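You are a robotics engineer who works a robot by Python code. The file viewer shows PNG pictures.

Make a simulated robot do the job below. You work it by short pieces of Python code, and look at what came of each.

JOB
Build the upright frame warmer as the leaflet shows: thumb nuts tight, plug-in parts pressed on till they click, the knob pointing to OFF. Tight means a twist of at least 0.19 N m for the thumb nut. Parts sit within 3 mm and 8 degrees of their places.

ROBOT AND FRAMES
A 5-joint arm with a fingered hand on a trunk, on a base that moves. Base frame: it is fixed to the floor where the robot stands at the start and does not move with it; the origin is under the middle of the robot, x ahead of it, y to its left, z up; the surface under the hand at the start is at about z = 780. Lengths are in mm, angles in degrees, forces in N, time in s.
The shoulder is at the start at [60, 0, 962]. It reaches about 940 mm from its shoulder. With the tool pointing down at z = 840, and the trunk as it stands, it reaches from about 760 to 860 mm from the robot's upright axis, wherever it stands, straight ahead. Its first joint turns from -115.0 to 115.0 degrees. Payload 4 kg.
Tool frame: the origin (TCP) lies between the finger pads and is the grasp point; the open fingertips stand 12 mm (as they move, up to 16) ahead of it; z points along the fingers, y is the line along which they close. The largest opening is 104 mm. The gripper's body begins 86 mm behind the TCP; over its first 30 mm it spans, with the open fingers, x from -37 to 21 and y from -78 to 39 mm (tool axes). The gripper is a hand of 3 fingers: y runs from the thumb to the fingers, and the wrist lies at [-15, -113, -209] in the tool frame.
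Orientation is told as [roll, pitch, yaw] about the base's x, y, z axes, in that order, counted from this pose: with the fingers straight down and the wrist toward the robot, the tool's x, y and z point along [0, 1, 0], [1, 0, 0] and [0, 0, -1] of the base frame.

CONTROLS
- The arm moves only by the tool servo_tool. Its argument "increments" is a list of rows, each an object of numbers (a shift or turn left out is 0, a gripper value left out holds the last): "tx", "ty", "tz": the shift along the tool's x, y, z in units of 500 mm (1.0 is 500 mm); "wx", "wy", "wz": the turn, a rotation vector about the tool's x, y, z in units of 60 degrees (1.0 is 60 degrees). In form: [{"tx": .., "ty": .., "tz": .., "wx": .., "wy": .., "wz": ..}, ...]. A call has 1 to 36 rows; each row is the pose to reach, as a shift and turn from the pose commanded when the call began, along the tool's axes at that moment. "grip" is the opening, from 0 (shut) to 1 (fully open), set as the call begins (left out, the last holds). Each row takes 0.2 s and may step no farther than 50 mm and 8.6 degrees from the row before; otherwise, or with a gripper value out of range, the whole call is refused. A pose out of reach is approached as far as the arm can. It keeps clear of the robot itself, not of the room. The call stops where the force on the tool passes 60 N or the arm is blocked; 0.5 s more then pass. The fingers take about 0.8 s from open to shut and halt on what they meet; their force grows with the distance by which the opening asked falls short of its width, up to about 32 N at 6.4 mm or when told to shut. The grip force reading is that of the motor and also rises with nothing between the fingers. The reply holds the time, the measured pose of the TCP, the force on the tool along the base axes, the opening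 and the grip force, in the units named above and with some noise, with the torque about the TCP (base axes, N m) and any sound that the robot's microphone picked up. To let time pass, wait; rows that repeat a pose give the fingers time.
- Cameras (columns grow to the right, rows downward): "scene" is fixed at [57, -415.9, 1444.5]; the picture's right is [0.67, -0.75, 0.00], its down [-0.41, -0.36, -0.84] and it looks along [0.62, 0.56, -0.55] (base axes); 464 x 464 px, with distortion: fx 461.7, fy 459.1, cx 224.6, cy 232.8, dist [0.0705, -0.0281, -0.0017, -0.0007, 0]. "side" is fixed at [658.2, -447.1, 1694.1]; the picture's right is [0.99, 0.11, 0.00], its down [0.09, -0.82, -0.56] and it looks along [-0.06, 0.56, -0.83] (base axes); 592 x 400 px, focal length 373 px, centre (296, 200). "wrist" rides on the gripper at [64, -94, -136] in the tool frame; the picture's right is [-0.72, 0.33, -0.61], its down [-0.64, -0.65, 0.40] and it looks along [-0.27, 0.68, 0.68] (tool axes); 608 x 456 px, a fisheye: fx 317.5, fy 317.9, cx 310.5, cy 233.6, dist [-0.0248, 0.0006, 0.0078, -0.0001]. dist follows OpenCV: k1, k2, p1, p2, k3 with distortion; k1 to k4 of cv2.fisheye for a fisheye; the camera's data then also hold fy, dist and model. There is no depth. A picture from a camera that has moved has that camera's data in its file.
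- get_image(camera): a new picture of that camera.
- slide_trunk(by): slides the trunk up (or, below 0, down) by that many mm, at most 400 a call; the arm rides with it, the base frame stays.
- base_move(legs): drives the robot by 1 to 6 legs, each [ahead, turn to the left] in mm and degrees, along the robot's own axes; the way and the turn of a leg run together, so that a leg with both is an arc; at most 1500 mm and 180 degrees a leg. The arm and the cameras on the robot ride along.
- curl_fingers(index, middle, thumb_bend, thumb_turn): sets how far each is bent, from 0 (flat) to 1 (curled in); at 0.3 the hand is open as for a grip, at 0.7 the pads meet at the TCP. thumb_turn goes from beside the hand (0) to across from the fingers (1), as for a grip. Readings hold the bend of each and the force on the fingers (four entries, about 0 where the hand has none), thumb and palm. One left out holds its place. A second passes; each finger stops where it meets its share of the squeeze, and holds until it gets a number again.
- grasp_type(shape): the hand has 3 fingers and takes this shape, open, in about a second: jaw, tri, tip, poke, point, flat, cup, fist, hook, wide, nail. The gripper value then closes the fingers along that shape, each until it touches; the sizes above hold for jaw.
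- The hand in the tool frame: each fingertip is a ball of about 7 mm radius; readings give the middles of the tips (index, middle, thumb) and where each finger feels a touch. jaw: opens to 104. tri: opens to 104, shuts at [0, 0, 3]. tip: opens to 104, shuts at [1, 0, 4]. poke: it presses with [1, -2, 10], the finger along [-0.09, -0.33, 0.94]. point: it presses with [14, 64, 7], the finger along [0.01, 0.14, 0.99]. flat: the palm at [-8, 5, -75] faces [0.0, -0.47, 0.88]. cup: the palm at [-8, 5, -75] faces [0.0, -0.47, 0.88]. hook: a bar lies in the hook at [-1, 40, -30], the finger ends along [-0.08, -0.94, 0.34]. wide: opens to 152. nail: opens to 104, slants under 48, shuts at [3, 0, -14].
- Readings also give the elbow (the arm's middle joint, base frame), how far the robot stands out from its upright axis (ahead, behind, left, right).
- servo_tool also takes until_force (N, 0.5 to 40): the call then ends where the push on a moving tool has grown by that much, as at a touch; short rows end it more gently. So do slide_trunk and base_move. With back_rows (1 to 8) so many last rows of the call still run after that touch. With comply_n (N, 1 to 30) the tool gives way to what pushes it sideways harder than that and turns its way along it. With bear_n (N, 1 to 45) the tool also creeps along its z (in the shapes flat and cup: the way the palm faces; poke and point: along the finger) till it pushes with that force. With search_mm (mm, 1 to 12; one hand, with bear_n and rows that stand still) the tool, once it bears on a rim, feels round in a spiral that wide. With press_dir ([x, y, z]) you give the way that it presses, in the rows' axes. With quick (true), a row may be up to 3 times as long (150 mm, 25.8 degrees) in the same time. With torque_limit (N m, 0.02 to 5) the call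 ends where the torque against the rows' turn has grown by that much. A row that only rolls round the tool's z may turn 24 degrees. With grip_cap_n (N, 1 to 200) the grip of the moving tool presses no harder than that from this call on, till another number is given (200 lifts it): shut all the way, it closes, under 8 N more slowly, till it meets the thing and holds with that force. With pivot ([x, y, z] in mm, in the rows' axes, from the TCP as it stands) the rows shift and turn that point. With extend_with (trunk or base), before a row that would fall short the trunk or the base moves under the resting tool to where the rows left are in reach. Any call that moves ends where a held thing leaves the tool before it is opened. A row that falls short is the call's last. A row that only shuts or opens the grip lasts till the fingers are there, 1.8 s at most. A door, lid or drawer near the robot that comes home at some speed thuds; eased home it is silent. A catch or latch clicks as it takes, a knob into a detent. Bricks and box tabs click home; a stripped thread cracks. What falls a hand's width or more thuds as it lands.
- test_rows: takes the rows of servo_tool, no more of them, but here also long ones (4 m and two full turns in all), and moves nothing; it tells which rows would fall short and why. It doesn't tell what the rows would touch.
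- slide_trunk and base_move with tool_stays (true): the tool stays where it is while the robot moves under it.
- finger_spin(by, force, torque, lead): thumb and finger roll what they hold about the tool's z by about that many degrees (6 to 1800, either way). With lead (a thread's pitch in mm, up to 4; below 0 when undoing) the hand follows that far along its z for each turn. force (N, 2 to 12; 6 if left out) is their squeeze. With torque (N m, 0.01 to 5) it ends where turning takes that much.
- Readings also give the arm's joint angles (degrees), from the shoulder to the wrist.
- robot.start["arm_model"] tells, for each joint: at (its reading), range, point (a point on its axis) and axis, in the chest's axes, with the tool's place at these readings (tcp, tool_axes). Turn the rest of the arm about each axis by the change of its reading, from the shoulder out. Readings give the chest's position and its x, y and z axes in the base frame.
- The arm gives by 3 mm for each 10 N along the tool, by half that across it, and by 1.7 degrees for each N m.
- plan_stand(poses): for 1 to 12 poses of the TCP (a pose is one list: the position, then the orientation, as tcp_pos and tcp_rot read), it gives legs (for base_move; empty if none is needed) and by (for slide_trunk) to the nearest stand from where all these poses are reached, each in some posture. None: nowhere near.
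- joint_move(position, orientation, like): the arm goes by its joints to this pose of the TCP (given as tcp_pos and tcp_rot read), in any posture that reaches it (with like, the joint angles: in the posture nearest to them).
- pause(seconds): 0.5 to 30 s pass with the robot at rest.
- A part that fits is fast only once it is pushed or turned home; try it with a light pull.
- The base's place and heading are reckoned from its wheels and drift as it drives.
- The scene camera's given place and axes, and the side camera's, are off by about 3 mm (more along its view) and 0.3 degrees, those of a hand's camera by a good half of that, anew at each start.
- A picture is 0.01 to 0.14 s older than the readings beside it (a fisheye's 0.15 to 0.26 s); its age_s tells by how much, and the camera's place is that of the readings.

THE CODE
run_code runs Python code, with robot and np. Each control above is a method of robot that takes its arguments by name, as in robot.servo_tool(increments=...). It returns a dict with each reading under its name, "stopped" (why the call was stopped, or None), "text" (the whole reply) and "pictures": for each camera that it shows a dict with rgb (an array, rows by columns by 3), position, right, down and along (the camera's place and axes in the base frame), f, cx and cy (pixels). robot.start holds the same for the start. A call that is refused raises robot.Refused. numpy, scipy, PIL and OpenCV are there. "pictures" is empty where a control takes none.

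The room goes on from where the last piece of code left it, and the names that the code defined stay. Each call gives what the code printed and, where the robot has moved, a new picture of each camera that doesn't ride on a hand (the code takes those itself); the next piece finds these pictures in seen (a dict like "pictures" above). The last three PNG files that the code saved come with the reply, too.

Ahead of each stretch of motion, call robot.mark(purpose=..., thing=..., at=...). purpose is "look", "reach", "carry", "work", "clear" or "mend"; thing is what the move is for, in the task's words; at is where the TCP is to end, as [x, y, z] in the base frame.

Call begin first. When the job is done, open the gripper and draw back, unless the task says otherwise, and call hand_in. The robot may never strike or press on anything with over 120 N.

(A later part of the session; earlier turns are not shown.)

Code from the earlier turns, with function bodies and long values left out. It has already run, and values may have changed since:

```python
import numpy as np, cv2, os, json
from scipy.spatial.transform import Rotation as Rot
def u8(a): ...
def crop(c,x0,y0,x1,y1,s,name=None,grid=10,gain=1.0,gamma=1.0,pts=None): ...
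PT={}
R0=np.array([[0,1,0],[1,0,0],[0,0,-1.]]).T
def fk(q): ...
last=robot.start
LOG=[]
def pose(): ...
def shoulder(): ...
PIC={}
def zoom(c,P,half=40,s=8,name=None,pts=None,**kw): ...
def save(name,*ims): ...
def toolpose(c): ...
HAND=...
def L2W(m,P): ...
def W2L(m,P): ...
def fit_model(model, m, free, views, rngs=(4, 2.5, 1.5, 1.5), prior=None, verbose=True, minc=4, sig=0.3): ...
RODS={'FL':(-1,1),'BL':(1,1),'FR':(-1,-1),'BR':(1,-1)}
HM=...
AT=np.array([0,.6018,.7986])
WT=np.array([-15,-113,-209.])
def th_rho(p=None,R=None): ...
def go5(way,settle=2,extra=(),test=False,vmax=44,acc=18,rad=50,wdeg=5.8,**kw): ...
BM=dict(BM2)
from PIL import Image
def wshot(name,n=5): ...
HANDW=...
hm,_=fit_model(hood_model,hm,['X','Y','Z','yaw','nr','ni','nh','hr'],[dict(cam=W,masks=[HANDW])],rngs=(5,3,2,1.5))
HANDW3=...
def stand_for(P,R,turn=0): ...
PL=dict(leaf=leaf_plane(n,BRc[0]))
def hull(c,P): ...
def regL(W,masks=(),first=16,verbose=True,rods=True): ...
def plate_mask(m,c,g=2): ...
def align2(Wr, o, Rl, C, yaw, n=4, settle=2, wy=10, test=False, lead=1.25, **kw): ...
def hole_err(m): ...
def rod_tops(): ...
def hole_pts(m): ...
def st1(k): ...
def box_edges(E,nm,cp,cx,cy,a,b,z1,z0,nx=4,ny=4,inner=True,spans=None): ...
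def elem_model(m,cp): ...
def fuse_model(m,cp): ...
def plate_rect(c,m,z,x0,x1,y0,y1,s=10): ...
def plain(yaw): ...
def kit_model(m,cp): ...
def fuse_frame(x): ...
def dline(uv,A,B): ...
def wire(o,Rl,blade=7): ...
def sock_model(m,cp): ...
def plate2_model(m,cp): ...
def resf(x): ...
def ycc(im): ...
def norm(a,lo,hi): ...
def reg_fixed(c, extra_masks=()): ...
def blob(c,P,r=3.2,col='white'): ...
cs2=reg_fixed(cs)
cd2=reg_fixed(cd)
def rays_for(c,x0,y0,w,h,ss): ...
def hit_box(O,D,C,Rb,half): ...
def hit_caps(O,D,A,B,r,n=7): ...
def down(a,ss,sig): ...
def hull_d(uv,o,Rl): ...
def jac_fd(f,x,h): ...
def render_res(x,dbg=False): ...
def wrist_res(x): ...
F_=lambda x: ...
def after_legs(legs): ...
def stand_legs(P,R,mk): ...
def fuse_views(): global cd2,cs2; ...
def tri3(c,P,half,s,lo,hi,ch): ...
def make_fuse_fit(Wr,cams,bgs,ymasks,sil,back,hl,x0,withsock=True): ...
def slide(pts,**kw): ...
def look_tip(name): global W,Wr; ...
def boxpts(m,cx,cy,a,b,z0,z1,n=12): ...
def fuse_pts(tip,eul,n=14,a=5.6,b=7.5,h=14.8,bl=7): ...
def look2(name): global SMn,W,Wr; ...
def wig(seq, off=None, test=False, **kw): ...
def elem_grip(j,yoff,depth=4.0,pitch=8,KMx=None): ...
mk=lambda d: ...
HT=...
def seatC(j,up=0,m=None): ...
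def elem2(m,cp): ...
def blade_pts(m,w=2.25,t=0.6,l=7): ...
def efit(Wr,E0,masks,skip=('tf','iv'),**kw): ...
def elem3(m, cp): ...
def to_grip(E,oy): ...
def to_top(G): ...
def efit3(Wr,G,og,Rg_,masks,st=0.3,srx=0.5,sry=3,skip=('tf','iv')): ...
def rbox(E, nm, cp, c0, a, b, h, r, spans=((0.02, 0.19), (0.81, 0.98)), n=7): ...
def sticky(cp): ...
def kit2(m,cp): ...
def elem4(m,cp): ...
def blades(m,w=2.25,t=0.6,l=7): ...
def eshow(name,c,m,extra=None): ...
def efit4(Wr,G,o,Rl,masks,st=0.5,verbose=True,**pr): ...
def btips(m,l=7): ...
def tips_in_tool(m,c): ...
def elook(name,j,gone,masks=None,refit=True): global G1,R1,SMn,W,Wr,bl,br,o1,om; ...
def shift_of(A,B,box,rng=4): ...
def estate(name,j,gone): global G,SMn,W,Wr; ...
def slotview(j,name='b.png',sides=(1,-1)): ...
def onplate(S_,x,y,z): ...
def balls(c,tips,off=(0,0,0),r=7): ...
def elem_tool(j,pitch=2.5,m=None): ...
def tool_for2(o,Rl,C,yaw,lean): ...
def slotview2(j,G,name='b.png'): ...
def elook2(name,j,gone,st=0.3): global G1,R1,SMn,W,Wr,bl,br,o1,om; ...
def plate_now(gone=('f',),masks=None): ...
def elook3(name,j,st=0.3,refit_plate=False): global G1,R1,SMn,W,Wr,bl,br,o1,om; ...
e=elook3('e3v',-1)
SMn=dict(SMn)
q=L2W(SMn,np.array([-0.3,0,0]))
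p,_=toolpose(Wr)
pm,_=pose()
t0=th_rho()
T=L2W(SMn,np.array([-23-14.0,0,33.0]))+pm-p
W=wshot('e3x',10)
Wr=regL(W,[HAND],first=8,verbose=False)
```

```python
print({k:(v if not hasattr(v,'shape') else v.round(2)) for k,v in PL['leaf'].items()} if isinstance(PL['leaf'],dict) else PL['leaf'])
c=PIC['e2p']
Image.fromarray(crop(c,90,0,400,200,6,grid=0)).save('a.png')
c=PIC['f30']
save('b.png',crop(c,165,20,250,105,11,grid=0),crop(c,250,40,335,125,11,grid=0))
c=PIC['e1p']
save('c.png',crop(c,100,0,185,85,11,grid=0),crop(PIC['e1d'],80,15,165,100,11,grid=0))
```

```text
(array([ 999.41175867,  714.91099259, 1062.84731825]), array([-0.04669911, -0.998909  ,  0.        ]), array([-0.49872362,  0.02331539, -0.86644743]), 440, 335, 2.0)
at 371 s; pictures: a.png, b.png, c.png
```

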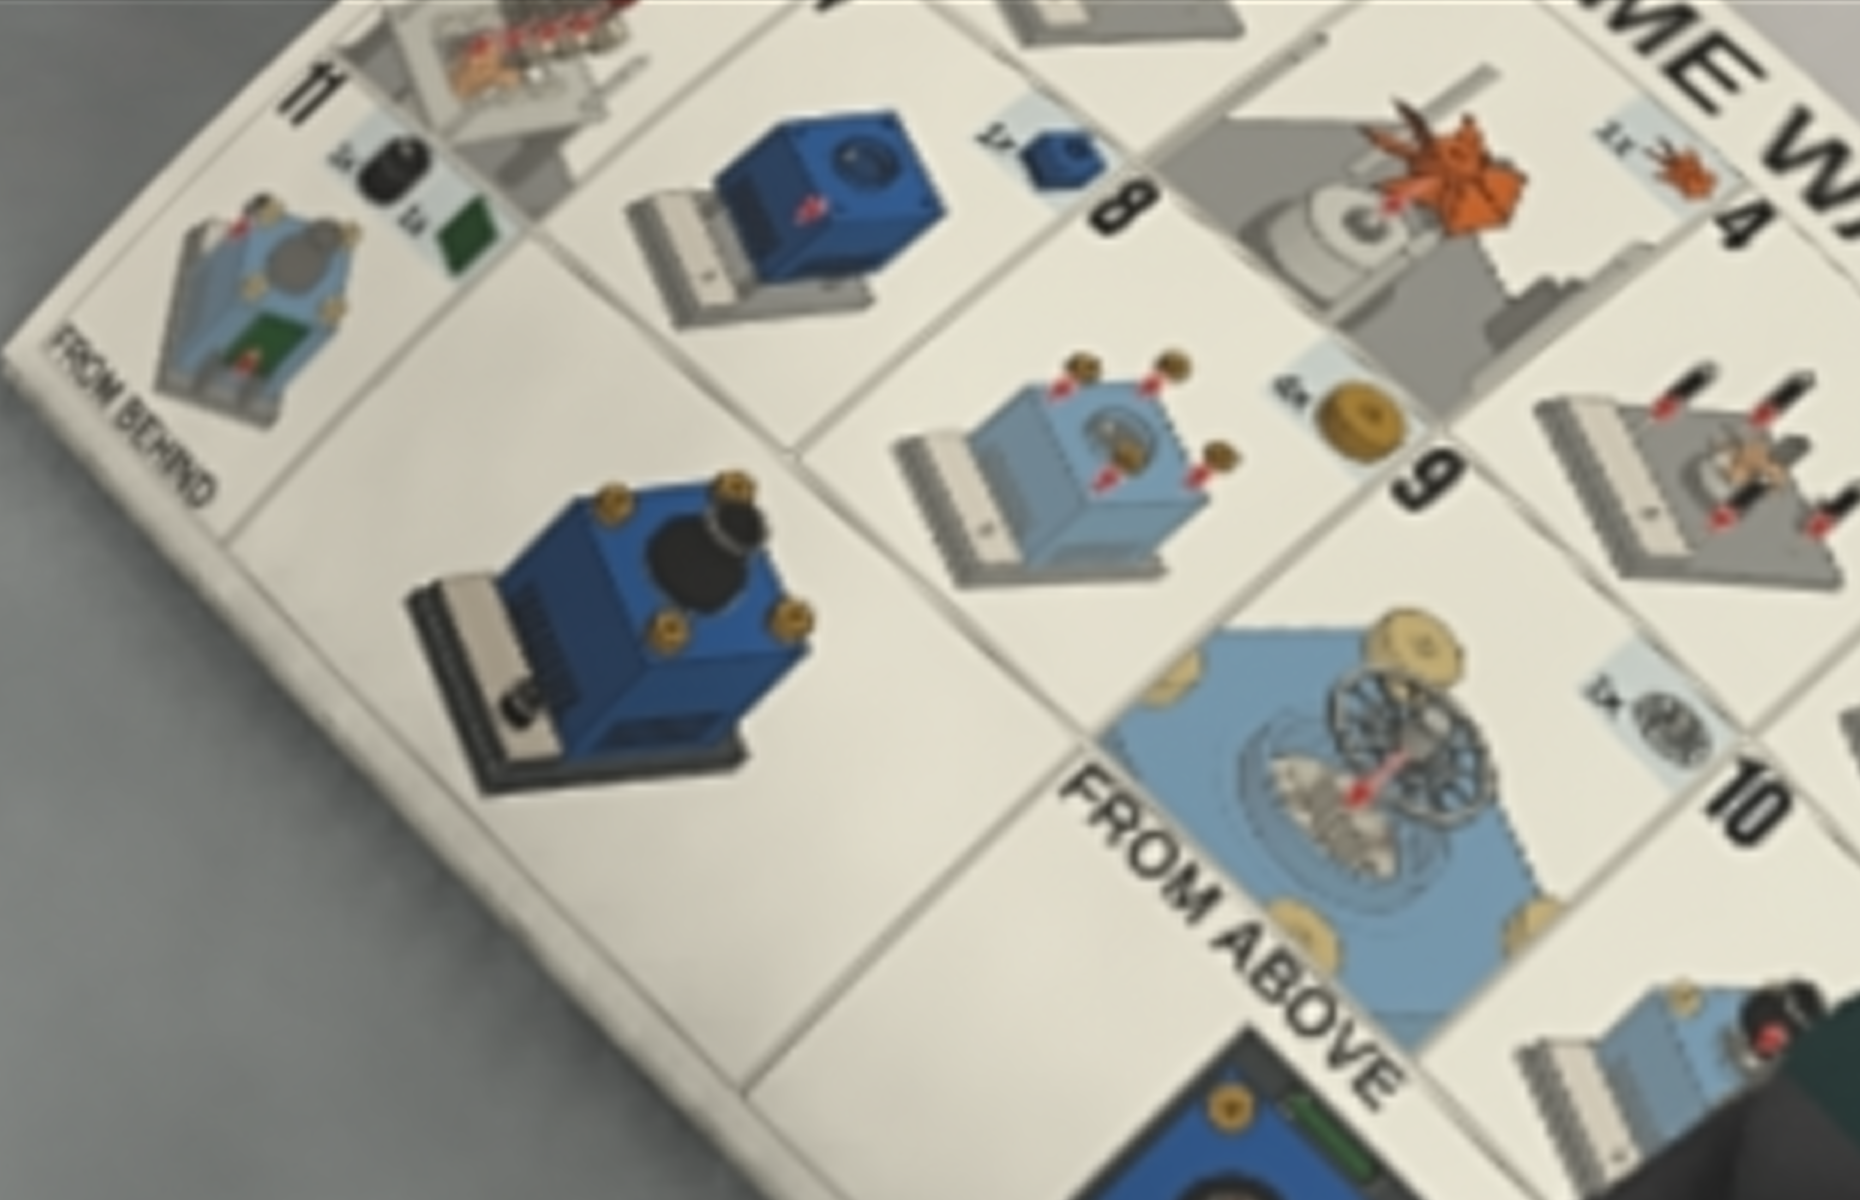

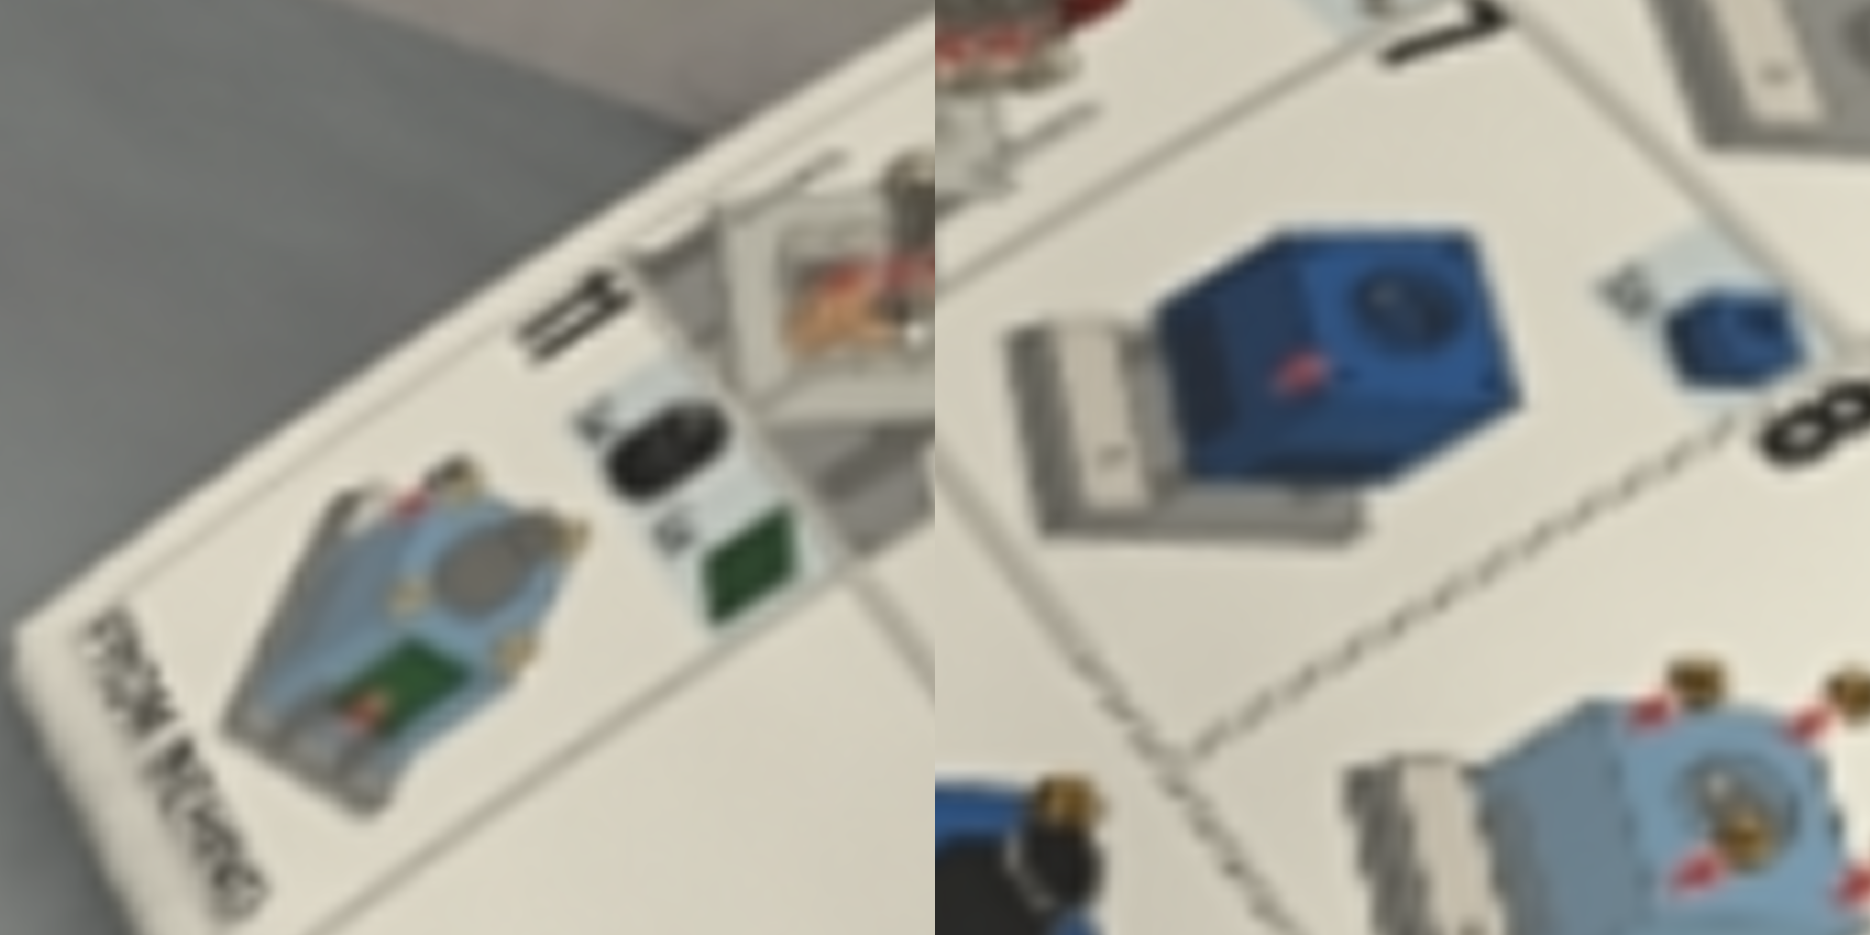

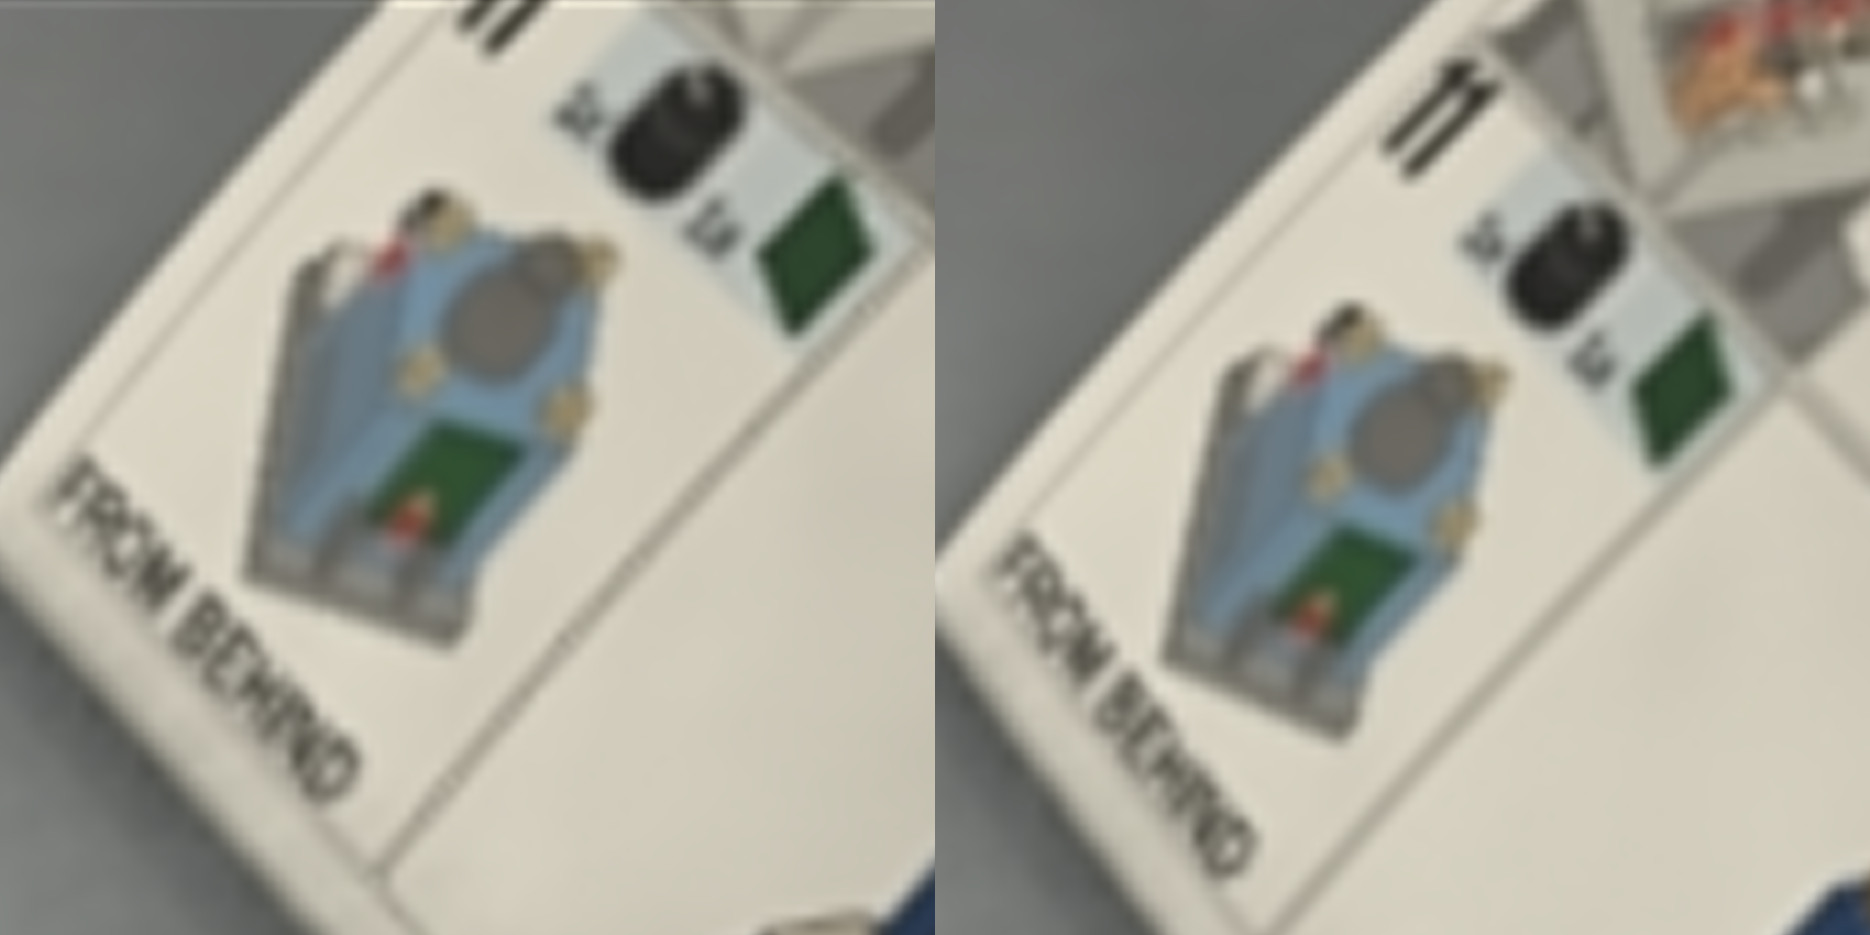

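```python
import inspect
names=['proj','ray','tri','wshot','fshot','crop','zoom','save','rect','toolpose','regL','recorr','rod_masks','fuse_views','shift_of','boxpts','fit_model','mpts','seg','arc','box_edges','rbox','frame','L2W','W2L','in_tool','from_tool','base_model','plate2_model','hood_model','hole_fit','call','show','pose','shoulder','armR','th_rho','go5','rows5','rel','slide','lower','hold','pdown','wig','align2','tool_for','tool_for2','stand_for','stand_legs','drive','hand_pts','clear_rods','st1']
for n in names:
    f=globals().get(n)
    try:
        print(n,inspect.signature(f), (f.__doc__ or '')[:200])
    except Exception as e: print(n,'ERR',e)
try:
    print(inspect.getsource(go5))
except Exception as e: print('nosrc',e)
print(hm); print(BM); print(PT)
print(pose(), shoulder())
```

```text
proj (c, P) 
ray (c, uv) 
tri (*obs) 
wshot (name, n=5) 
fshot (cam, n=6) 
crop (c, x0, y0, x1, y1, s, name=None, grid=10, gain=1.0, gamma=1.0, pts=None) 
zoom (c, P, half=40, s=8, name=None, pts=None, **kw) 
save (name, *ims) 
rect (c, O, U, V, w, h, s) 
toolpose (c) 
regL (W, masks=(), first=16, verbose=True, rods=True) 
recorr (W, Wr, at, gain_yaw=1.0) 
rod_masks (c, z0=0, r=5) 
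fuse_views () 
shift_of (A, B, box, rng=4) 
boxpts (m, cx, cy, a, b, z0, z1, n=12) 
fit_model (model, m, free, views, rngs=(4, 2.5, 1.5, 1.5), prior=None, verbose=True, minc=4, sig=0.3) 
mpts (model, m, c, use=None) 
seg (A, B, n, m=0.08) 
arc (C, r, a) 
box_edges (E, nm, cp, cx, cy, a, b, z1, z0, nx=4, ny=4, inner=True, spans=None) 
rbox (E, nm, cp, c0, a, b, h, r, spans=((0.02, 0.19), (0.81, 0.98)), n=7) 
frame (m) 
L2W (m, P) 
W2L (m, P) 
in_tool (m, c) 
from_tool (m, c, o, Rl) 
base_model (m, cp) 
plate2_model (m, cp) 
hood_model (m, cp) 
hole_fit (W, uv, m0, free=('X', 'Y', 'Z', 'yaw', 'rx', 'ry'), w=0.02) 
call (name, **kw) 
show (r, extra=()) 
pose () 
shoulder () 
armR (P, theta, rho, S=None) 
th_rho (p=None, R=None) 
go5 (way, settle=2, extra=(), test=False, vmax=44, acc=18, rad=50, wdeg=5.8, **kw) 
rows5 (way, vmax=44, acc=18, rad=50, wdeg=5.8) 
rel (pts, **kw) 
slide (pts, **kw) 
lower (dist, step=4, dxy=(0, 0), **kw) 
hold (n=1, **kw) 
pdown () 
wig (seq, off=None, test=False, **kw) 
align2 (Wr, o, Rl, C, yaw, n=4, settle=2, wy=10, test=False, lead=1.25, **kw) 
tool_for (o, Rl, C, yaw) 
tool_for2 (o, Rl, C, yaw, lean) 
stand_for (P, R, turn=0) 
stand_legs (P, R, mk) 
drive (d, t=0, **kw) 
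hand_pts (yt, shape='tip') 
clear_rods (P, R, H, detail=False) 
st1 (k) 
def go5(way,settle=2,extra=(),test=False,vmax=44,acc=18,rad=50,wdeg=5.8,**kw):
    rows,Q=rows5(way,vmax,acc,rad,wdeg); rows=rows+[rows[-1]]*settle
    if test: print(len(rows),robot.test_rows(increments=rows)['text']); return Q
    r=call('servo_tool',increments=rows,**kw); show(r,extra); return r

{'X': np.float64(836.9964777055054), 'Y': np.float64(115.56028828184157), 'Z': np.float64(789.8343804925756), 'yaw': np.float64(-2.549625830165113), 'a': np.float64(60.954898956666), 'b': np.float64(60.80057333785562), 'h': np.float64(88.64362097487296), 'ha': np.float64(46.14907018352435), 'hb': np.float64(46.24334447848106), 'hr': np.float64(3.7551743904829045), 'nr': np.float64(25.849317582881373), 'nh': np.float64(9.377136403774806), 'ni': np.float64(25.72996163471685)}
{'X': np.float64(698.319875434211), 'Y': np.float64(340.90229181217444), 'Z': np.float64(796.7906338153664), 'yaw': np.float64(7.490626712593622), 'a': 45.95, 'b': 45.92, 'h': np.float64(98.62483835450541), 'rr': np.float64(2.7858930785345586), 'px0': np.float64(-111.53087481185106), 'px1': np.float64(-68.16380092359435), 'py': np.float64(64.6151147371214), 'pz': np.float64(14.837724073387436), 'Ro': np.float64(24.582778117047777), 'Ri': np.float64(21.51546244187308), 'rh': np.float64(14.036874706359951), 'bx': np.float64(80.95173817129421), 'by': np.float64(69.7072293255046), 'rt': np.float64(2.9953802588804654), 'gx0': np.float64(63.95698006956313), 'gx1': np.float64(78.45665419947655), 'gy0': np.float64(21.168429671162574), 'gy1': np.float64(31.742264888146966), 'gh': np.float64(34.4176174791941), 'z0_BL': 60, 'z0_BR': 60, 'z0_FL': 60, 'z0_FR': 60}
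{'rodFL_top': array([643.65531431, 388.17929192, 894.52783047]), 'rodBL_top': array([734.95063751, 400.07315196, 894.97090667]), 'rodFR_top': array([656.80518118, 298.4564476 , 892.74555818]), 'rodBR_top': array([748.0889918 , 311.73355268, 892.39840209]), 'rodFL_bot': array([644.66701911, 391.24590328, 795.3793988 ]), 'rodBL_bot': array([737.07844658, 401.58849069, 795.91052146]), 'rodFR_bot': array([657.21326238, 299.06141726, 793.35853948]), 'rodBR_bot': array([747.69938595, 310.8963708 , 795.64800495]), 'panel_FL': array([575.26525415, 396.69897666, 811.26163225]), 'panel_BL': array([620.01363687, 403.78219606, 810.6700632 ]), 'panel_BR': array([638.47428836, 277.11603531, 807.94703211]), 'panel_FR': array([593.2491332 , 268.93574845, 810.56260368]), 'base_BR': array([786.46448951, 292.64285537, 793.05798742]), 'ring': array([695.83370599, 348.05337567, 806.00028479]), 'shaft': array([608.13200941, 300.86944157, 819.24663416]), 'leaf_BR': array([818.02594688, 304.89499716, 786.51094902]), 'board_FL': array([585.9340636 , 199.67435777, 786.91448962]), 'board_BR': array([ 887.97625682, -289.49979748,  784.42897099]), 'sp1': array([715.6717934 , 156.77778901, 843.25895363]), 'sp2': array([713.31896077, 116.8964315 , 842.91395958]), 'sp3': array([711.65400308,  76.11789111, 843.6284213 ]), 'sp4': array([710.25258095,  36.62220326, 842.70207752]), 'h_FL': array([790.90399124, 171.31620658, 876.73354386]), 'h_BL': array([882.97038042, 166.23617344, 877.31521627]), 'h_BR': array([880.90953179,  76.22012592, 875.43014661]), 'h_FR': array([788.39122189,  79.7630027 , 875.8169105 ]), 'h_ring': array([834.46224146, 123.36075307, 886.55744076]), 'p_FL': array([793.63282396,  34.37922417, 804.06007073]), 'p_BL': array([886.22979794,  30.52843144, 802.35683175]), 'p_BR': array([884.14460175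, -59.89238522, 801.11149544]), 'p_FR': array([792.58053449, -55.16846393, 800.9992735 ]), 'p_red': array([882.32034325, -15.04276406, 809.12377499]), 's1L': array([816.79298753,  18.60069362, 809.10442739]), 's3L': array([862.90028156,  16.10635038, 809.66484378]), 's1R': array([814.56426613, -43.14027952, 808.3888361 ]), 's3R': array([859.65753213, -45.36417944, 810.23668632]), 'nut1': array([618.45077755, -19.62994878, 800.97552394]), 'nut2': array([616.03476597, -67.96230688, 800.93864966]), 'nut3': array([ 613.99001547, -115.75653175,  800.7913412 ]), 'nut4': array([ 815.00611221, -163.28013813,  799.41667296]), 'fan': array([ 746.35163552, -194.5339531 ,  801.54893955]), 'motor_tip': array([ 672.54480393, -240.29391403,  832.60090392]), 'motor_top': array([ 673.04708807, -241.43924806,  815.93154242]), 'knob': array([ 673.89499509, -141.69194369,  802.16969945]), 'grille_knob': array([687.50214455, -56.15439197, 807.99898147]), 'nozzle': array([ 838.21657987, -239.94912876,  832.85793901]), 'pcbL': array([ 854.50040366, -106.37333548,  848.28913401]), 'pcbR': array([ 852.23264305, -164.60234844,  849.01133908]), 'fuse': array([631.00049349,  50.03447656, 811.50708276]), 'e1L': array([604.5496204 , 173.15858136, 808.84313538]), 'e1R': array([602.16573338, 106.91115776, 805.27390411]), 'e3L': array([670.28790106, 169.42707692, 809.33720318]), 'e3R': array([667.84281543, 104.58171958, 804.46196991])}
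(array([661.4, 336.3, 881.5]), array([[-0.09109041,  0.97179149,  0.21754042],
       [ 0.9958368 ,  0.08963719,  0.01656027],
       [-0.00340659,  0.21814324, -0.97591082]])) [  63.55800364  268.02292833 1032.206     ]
at 371 s; pictures: none, as the robot has not moved
```

```python
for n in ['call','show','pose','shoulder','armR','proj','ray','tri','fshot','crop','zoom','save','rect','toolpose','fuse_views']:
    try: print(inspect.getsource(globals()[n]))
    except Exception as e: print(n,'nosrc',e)
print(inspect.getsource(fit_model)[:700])
print(AT,WT,RODS)
fuse_views()
from PIL import Image
save('a',cs2['rgb'] if cs2['rgb'].dtype==np.uint8 else cs2['rgb'])
```

```text
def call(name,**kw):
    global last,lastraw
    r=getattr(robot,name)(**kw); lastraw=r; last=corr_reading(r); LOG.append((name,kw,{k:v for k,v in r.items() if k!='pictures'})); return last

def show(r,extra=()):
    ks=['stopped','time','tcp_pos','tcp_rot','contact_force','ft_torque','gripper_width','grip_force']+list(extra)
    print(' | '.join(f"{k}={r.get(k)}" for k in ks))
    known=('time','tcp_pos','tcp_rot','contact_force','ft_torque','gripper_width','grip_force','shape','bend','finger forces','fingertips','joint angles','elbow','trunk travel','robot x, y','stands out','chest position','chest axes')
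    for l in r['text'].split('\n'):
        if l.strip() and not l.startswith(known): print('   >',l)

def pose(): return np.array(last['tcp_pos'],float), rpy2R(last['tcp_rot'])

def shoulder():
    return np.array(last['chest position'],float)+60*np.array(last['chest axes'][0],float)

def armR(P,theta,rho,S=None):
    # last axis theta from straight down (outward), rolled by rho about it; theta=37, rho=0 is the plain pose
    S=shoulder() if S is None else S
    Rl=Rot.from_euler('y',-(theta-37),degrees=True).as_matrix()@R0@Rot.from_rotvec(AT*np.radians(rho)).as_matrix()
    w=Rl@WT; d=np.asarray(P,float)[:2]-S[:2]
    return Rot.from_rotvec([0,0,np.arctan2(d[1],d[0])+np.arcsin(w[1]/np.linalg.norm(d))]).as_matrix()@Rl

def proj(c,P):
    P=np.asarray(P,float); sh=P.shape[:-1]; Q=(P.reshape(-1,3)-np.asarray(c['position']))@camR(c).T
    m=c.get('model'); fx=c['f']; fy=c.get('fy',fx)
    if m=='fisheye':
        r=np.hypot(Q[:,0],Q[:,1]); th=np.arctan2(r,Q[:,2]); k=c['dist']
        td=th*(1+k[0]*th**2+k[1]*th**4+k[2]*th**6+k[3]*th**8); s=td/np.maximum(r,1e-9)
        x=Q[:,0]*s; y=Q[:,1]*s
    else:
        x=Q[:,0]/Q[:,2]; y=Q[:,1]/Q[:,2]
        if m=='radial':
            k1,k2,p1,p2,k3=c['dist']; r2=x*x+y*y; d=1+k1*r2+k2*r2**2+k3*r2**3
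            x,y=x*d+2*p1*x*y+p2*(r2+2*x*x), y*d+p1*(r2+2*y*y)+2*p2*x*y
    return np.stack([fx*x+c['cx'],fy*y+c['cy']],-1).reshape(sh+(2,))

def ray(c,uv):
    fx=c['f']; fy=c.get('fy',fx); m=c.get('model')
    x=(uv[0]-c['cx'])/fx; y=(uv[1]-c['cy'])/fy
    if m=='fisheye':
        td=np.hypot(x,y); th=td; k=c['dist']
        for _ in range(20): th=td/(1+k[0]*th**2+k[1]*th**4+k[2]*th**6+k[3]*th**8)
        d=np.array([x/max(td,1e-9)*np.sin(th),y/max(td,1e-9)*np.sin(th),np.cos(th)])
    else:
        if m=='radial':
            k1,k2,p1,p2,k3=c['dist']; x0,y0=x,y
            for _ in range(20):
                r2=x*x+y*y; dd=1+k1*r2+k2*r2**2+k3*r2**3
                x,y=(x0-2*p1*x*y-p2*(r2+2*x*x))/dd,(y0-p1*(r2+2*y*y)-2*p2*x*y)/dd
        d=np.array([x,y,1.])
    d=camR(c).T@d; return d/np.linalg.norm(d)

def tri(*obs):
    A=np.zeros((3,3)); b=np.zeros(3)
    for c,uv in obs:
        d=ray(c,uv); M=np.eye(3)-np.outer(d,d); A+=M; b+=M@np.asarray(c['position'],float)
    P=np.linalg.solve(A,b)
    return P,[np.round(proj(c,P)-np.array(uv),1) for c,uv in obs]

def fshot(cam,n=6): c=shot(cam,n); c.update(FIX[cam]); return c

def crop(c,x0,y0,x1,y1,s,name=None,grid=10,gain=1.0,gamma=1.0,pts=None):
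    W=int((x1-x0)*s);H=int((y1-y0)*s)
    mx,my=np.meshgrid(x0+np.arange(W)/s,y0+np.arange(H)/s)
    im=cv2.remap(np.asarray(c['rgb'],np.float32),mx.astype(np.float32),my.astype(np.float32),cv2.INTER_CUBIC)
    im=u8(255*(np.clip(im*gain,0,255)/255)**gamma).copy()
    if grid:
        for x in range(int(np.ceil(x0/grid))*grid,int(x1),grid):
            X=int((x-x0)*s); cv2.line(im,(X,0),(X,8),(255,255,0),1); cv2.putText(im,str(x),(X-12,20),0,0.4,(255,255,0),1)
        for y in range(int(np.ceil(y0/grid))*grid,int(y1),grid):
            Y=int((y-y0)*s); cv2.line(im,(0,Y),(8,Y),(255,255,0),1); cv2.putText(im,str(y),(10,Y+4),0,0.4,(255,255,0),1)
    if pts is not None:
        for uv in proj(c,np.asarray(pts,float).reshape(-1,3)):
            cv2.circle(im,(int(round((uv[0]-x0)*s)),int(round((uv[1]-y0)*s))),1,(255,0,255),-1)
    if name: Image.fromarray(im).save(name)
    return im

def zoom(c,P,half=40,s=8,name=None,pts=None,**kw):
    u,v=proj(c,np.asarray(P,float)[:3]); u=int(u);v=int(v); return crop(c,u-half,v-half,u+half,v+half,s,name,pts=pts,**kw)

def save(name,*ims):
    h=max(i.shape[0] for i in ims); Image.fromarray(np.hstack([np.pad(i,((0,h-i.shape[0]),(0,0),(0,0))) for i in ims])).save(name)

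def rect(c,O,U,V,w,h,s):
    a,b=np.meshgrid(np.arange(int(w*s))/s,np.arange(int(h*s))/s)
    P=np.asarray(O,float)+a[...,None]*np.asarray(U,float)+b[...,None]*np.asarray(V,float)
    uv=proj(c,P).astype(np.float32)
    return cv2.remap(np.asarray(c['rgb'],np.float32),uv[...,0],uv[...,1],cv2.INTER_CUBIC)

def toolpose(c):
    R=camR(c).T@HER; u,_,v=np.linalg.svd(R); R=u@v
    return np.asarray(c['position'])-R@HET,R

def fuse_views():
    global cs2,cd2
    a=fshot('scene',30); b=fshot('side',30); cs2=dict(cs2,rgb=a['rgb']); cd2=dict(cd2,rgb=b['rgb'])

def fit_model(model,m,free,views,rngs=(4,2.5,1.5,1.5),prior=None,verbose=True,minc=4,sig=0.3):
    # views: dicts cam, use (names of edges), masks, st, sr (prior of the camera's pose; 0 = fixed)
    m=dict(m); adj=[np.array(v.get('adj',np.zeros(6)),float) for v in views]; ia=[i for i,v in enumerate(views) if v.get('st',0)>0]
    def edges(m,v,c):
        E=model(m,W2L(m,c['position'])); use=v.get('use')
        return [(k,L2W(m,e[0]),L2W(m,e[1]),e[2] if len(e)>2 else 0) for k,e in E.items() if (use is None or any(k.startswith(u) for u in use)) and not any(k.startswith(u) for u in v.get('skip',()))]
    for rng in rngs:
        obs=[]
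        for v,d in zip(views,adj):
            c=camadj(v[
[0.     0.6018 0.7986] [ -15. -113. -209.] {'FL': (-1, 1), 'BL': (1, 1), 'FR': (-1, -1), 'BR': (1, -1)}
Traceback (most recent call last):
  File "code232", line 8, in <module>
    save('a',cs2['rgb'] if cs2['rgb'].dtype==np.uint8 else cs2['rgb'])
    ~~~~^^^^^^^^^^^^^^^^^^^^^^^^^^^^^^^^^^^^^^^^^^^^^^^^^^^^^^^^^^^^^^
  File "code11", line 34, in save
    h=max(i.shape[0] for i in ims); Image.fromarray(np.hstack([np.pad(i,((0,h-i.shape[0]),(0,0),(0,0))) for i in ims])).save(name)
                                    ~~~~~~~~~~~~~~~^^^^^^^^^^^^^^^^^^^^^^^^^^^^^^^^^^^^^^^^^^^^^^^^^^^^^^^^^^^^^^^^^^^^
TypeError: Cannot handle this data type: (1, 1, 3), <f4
at 371 s; pictures: none, as the robot has not moved
```

```python
save('a.png',crop(cs2,0,0,464,464,2,grid=50),crop(cd2,100,0,560,400,2,grid=50))
save('b.png',zoom(cs2,[837,115,840],50,8),zoom(cd2,[837,115,840],50,8))
c=PIC['e3h']; save('c.png',crop(c,0,0,608,456,2.5,grid=50))
```

```text
at 371 s; pictures: a.png, b.png, c.png
```

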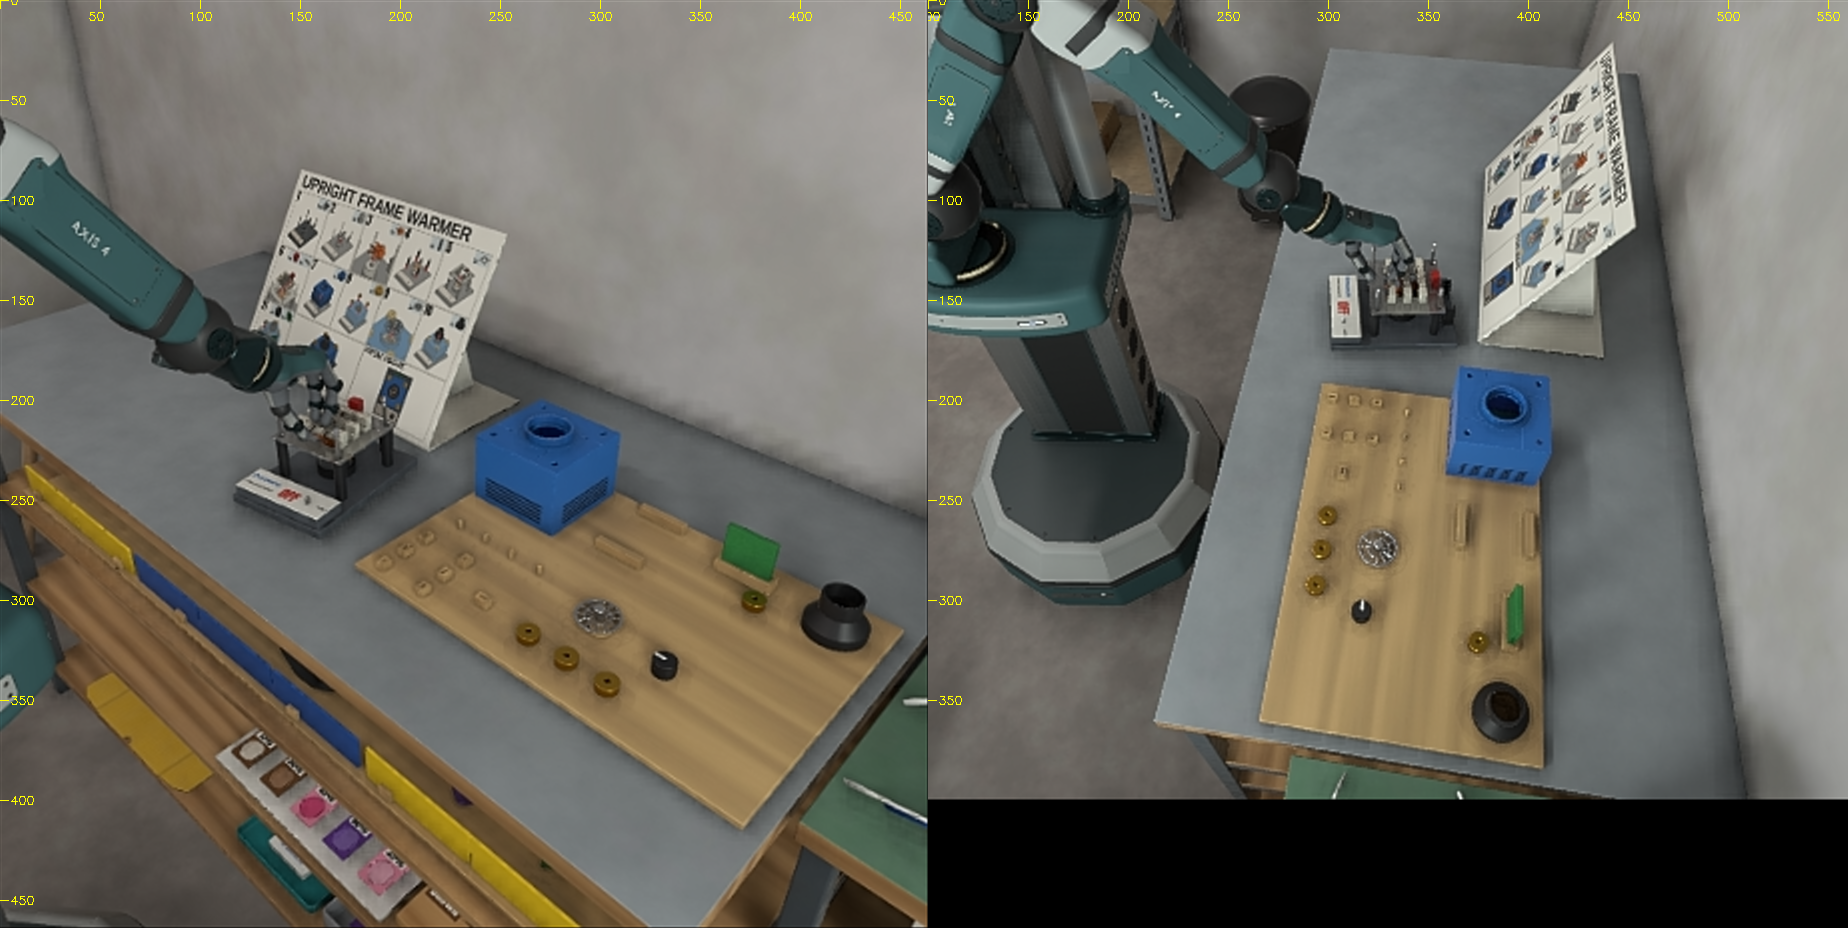

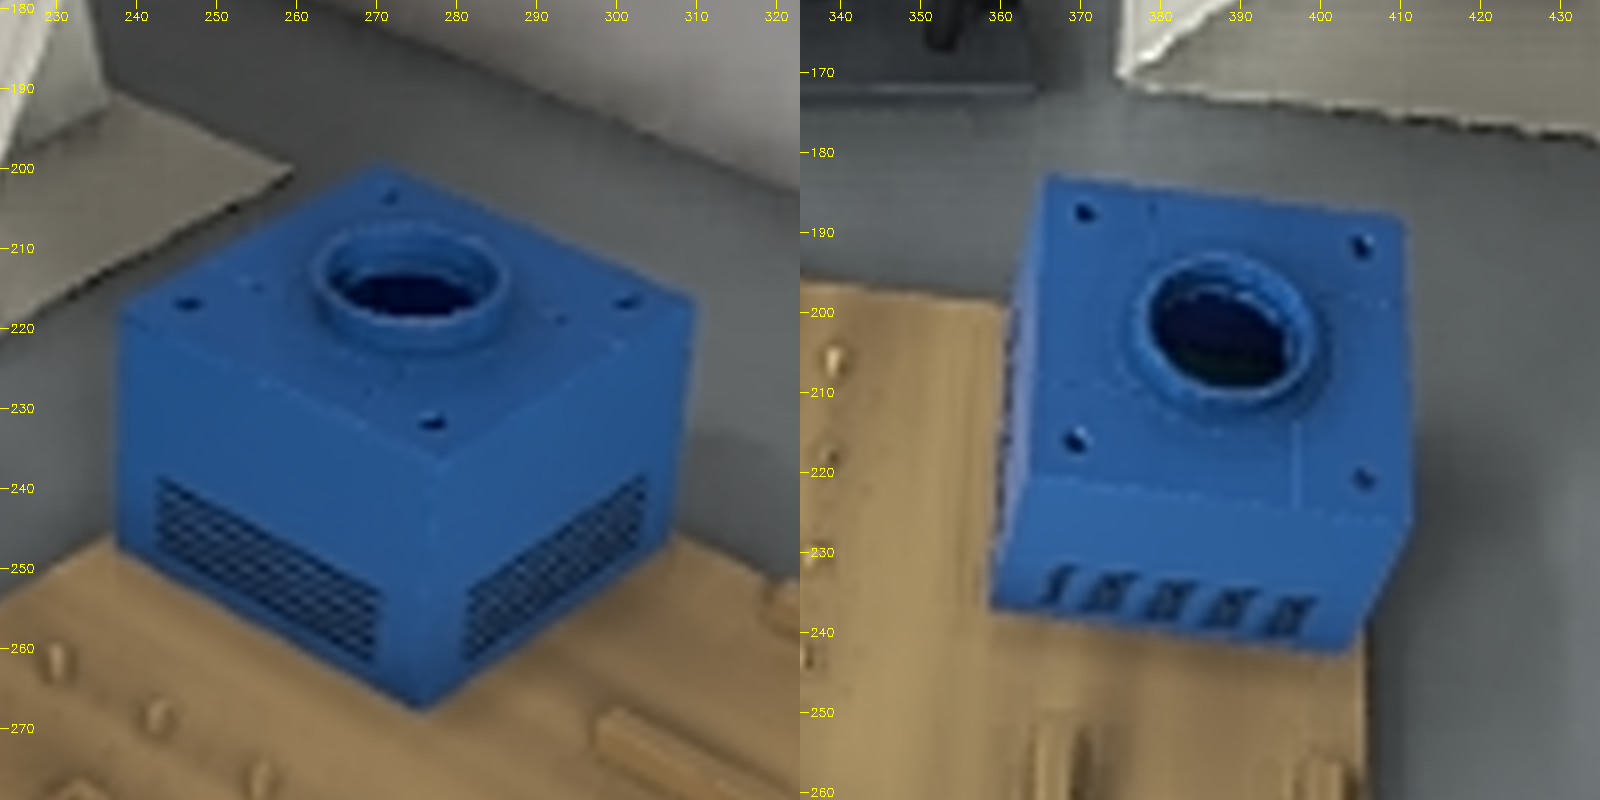

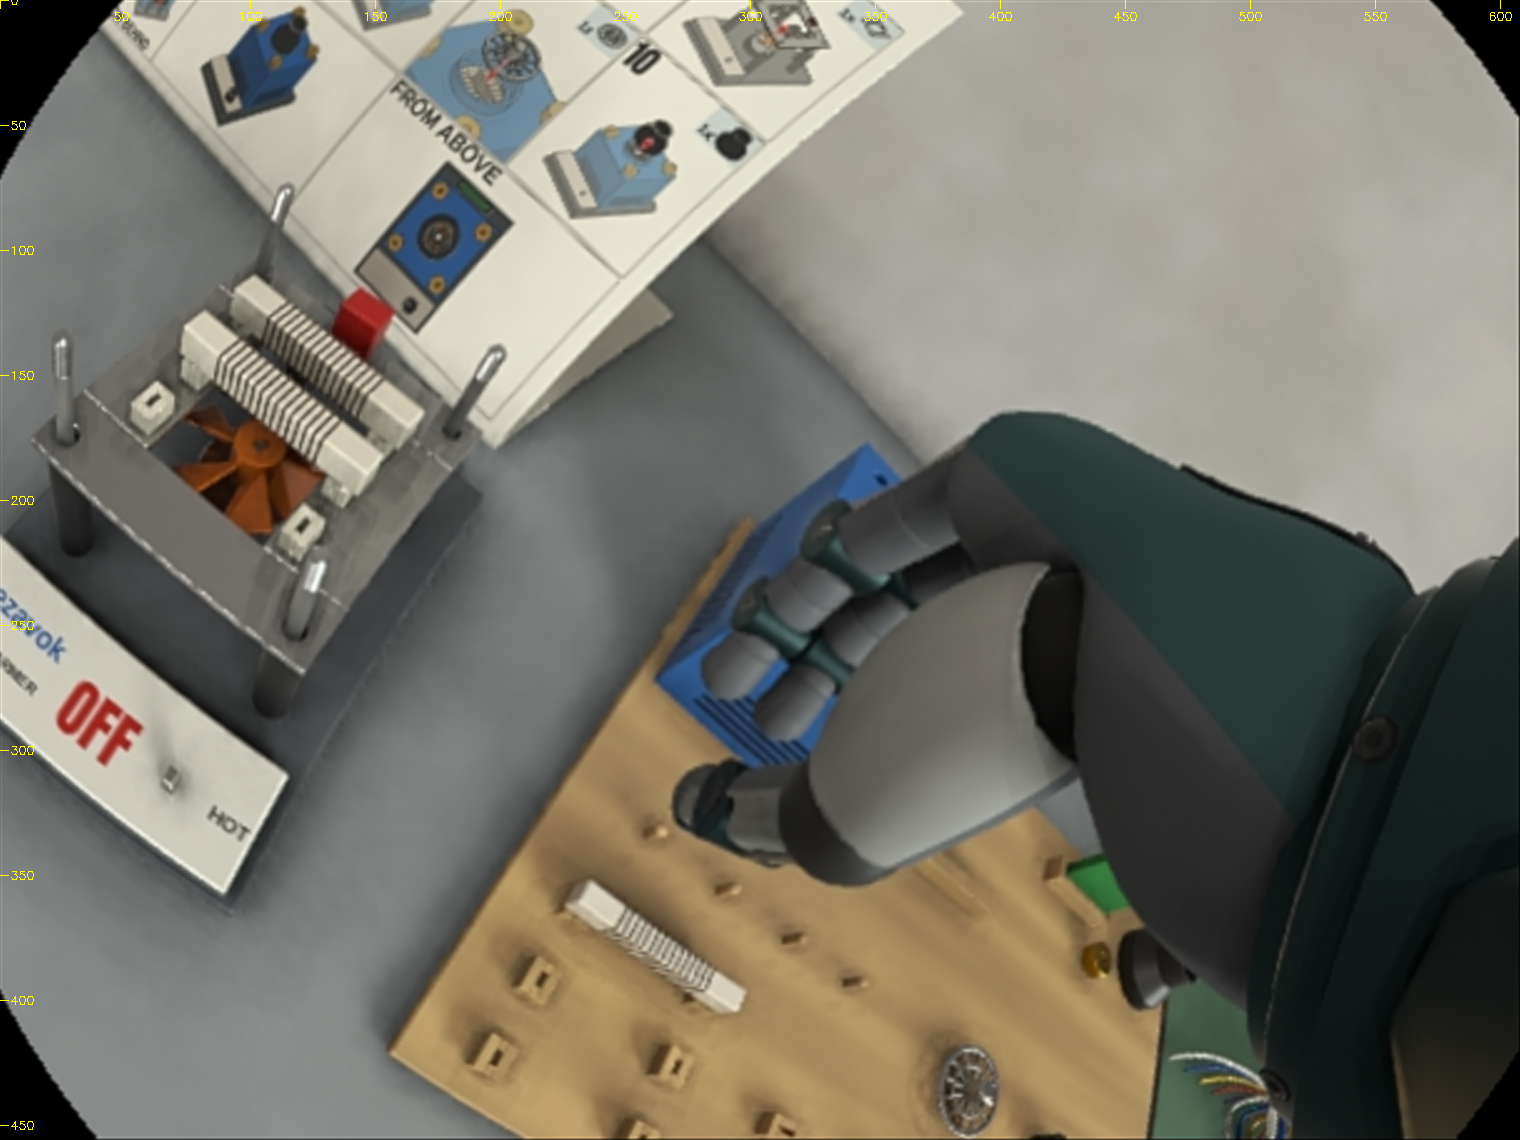

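```python
W=PIC['e3x']; Wr=regL(W,[HT] if not isinstance(HT,list) else HT)
print(type(HT),type(HANDW),type(HANDW3))
Rh=Rot.from_euler('z',hm['yaw'],degrees=True).as_matrix()@R0
Ph=L2W(hm,[0,2,hm['h']-15])
d,tr,H0,S2=stand_for(Ph,Rh); print(Ph,d,tr,H0,S2)
for q in LOG:
    if q[0]=='grasp_type' and q[1].get('shape')=='wide' or (q[2].get('shape','').startswith('wide') if isinstance(q[2].get('shape'),str) else False):
        k={a:b for a,b in q[1].items() if a!='increments'}; r=q[2]
        print(q[0],k,r['gripper_width'],r['grip_force'],r['fingertips'],r.get('bend'),r.get('finger forces'))
print(last['text'])
```

```text
regL {'leaf': 113, 'panel': 26} med 0.025 adj [ 1.62 -0.37  1.48 -0.14 -0.13  0.01] sd [0.02 0.01 0.05] tool [662.89 336.08 882.36] [ -0.31 -12.62   5.48]
<class 'numpy.ndarray'> <class 'numpy.ndarray'> <class 'numpy.ndarray'>
[837.08544707 117.55830842 863.47800147] 132.0726724993708 [37.  0.] [825.42559424 249.11528715 863.47800147] [  75.21763267  136.46847465 1032.2       ]
grasp_type {'shape': 'wide'} 149.4 0.0 [[6.2, 81.2, -13.4], [-11.0, 81.0, -11.7], [-2.5, -82.6, -12.8]] [0.15, 0.17, 0.0, 1.0] [0.0, 0.0, 0.0, 0.1, 0.0, 0.0]
servo_tool {'grip': 0.82} 123.1 0.1 [[5.8, 69.0, -3.4], [-10.6, 70.0, -2.0], [-0.1, -68.6, -3.9]] [0.25, 0.24, 0.0, 0.99] [0.1, 0.0, 0.0, 0.0, 0.0, 0.0]
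servo_tool {'until_force': 4} 123.1 0.0 [[5.8, 69.0, -3.4], [-10.6, 70.0, -2.0], [-0.1, -68.6, -3.9]] [0.25, 0.24, 0.0, 0.99] [0.1, 0.1, 0.0, 0.0, 0.0, 0.1]
servo_tool {'grip': 0.6, 'grip_cap_n': 16} 106.6 16.3 [[6.7, 58.6, 1.9], [-10.9, 59.0, 2.9], [-0.3, -61.3, 1.2]] [0.29, 0.3, 0.36, 0.97] [14.2, 4.3, 0.0, 0.0, 17.8, 0.1]
servo_tool {} 93.0 0.0 [[6.2, 51.1, 4.7], [-10.5, 53.5, 4.5], [-0.3, -52.8, 3.1]] [0.34, 0.35, 0.36, 0.98] [0.0, 0.0, 0.0, 0.1, 0.0, 0.0]
servo_tool {'grip': 0.785, 'until_force': 3} 116.4 0.0 [[5.5, 65.0, 0.9], [-11.1, 67.3, -0.4], [-0.4, -66.4, -3.6]] [0.25, 0.26, 0.04, 0.98] [0.2, 0.0, 0.0, 0.0, 0.0, 0.0]
servo_tool {'grip': 0.6, 'grip_cap_n': 9} 109.8 8.7 [[5.4, 60.0, 1.3], [-10.8, 60.3, 2.4], [-0.1, -62.8, -0.4]] [0.29, 0.3, 0.38, 0.97] [7.8, 0.0, 0.0, 0.0, 9.9, 0.1]
servo_tool {'grip': 0.775, 'grip_cap_n': 8, 'until_force': 2} 125.1 0.0 [[6.7, 68.1, -1.9], [-10.4, 67.1, 0.4], [1.2, -70.1, -4.4]] [0.26, 0.26, 0.11, 1.0] [0.0, 0.1, 0.0, 0.0, 0.0, 0.0]
servo_tool {'grip': 0.75, 'grip_cap_n': 8} 115.8 0.1 [[5.8, 62.9, 0.3], [-11.0, 64.6, 0.5], [1.0, -64.1, -0.7]] [0.29, 0.28, 0.19, 0.97] [0.0, 0.0, 0.0, 0.0, 0.0, 0.1]
servo_tool {'grip': 0.84} 130.0 0.1 [[5.9, 71.5, -5.0], [-10.6, 71.2, -4.8], [-1.5, -72.1, -5.3]] [0.24, 0.23, 0.0, 1.0] [0.1, 0.0, 0.0, 0.1, 0.1, 0.0]
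servo_tool {} 130.1 0.1 [[6.3, 70.1, -4.7], [-10.4, 71.7, -3.6], [-0.6, -70.9, -4.7]] [0.24, 0.23, 0.0, 1.0] [0.0, 0.1, 0.0, 0.0, 0.0, 0.0]
base_move {'legs': [[38.758493287794636, 0.0]]} 130.1 0.0 [[6.3, 70.1, -4.7], [-10.4, 71.7, -3.6], [-0.6, -70.9, -4.7]] [0.24, 0.23, 0.0, 1.0] [0.0, 0.1, 0.0, 0.1, 0.2, 0.0]
time: 370.8
tcp_pos: [660.3, 342.0, 881.5]
tcp_rot: [-0.2, -12.6, 5.9]
contact_force: [0.2, 1.1, 4.1]
ft_torque: [-0.02, -0.03, 0.03]
gripper_width: 15.1
grip_force: 0.0
shape: tri
bend: [0.63, 0.64, 0.64, 1.0]
finger forces: [0.5, 2.8, 0.0, 0.0, 0.0, 0.0]
fingertips: [[9.0, 16.3, 5.3], [-9.4, 14.5, 4.7], [0.3, -16.1, 3.1]]
touch: [[12.8, 15.3, 12.6], [-11.8, 13.2, 11.9], -]
joint angles: [-90.1, 28.3, 0.0, 112.8, 0.0, -10.7, -0.3]
elbow: [254.4, 284.2, 1314.5]
joints allow a turn about the tool's z of: [0.0, 0.0]
trunk travel left (down, up): [-546.0, 444.0]
robot x, y, heading: [60.9, 327.5, -84.1]
stands out: [286.0, 286.0, 650.0, 326.0]
chest position: [57.3, 326.8, 1032.2]
chest axes: [[0.0993, -0.9951, 0.0001], [0.9951, 0.0993, 0.0], [0.0, 0.0001, 1.0]]
heard: snap
stopped in row 9: the force on the tool changed by as much as was asked; the commanded pose now lies on the row's line, as far along as the tool got
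at 371 s; pictures: none, as the robot has not moved
```

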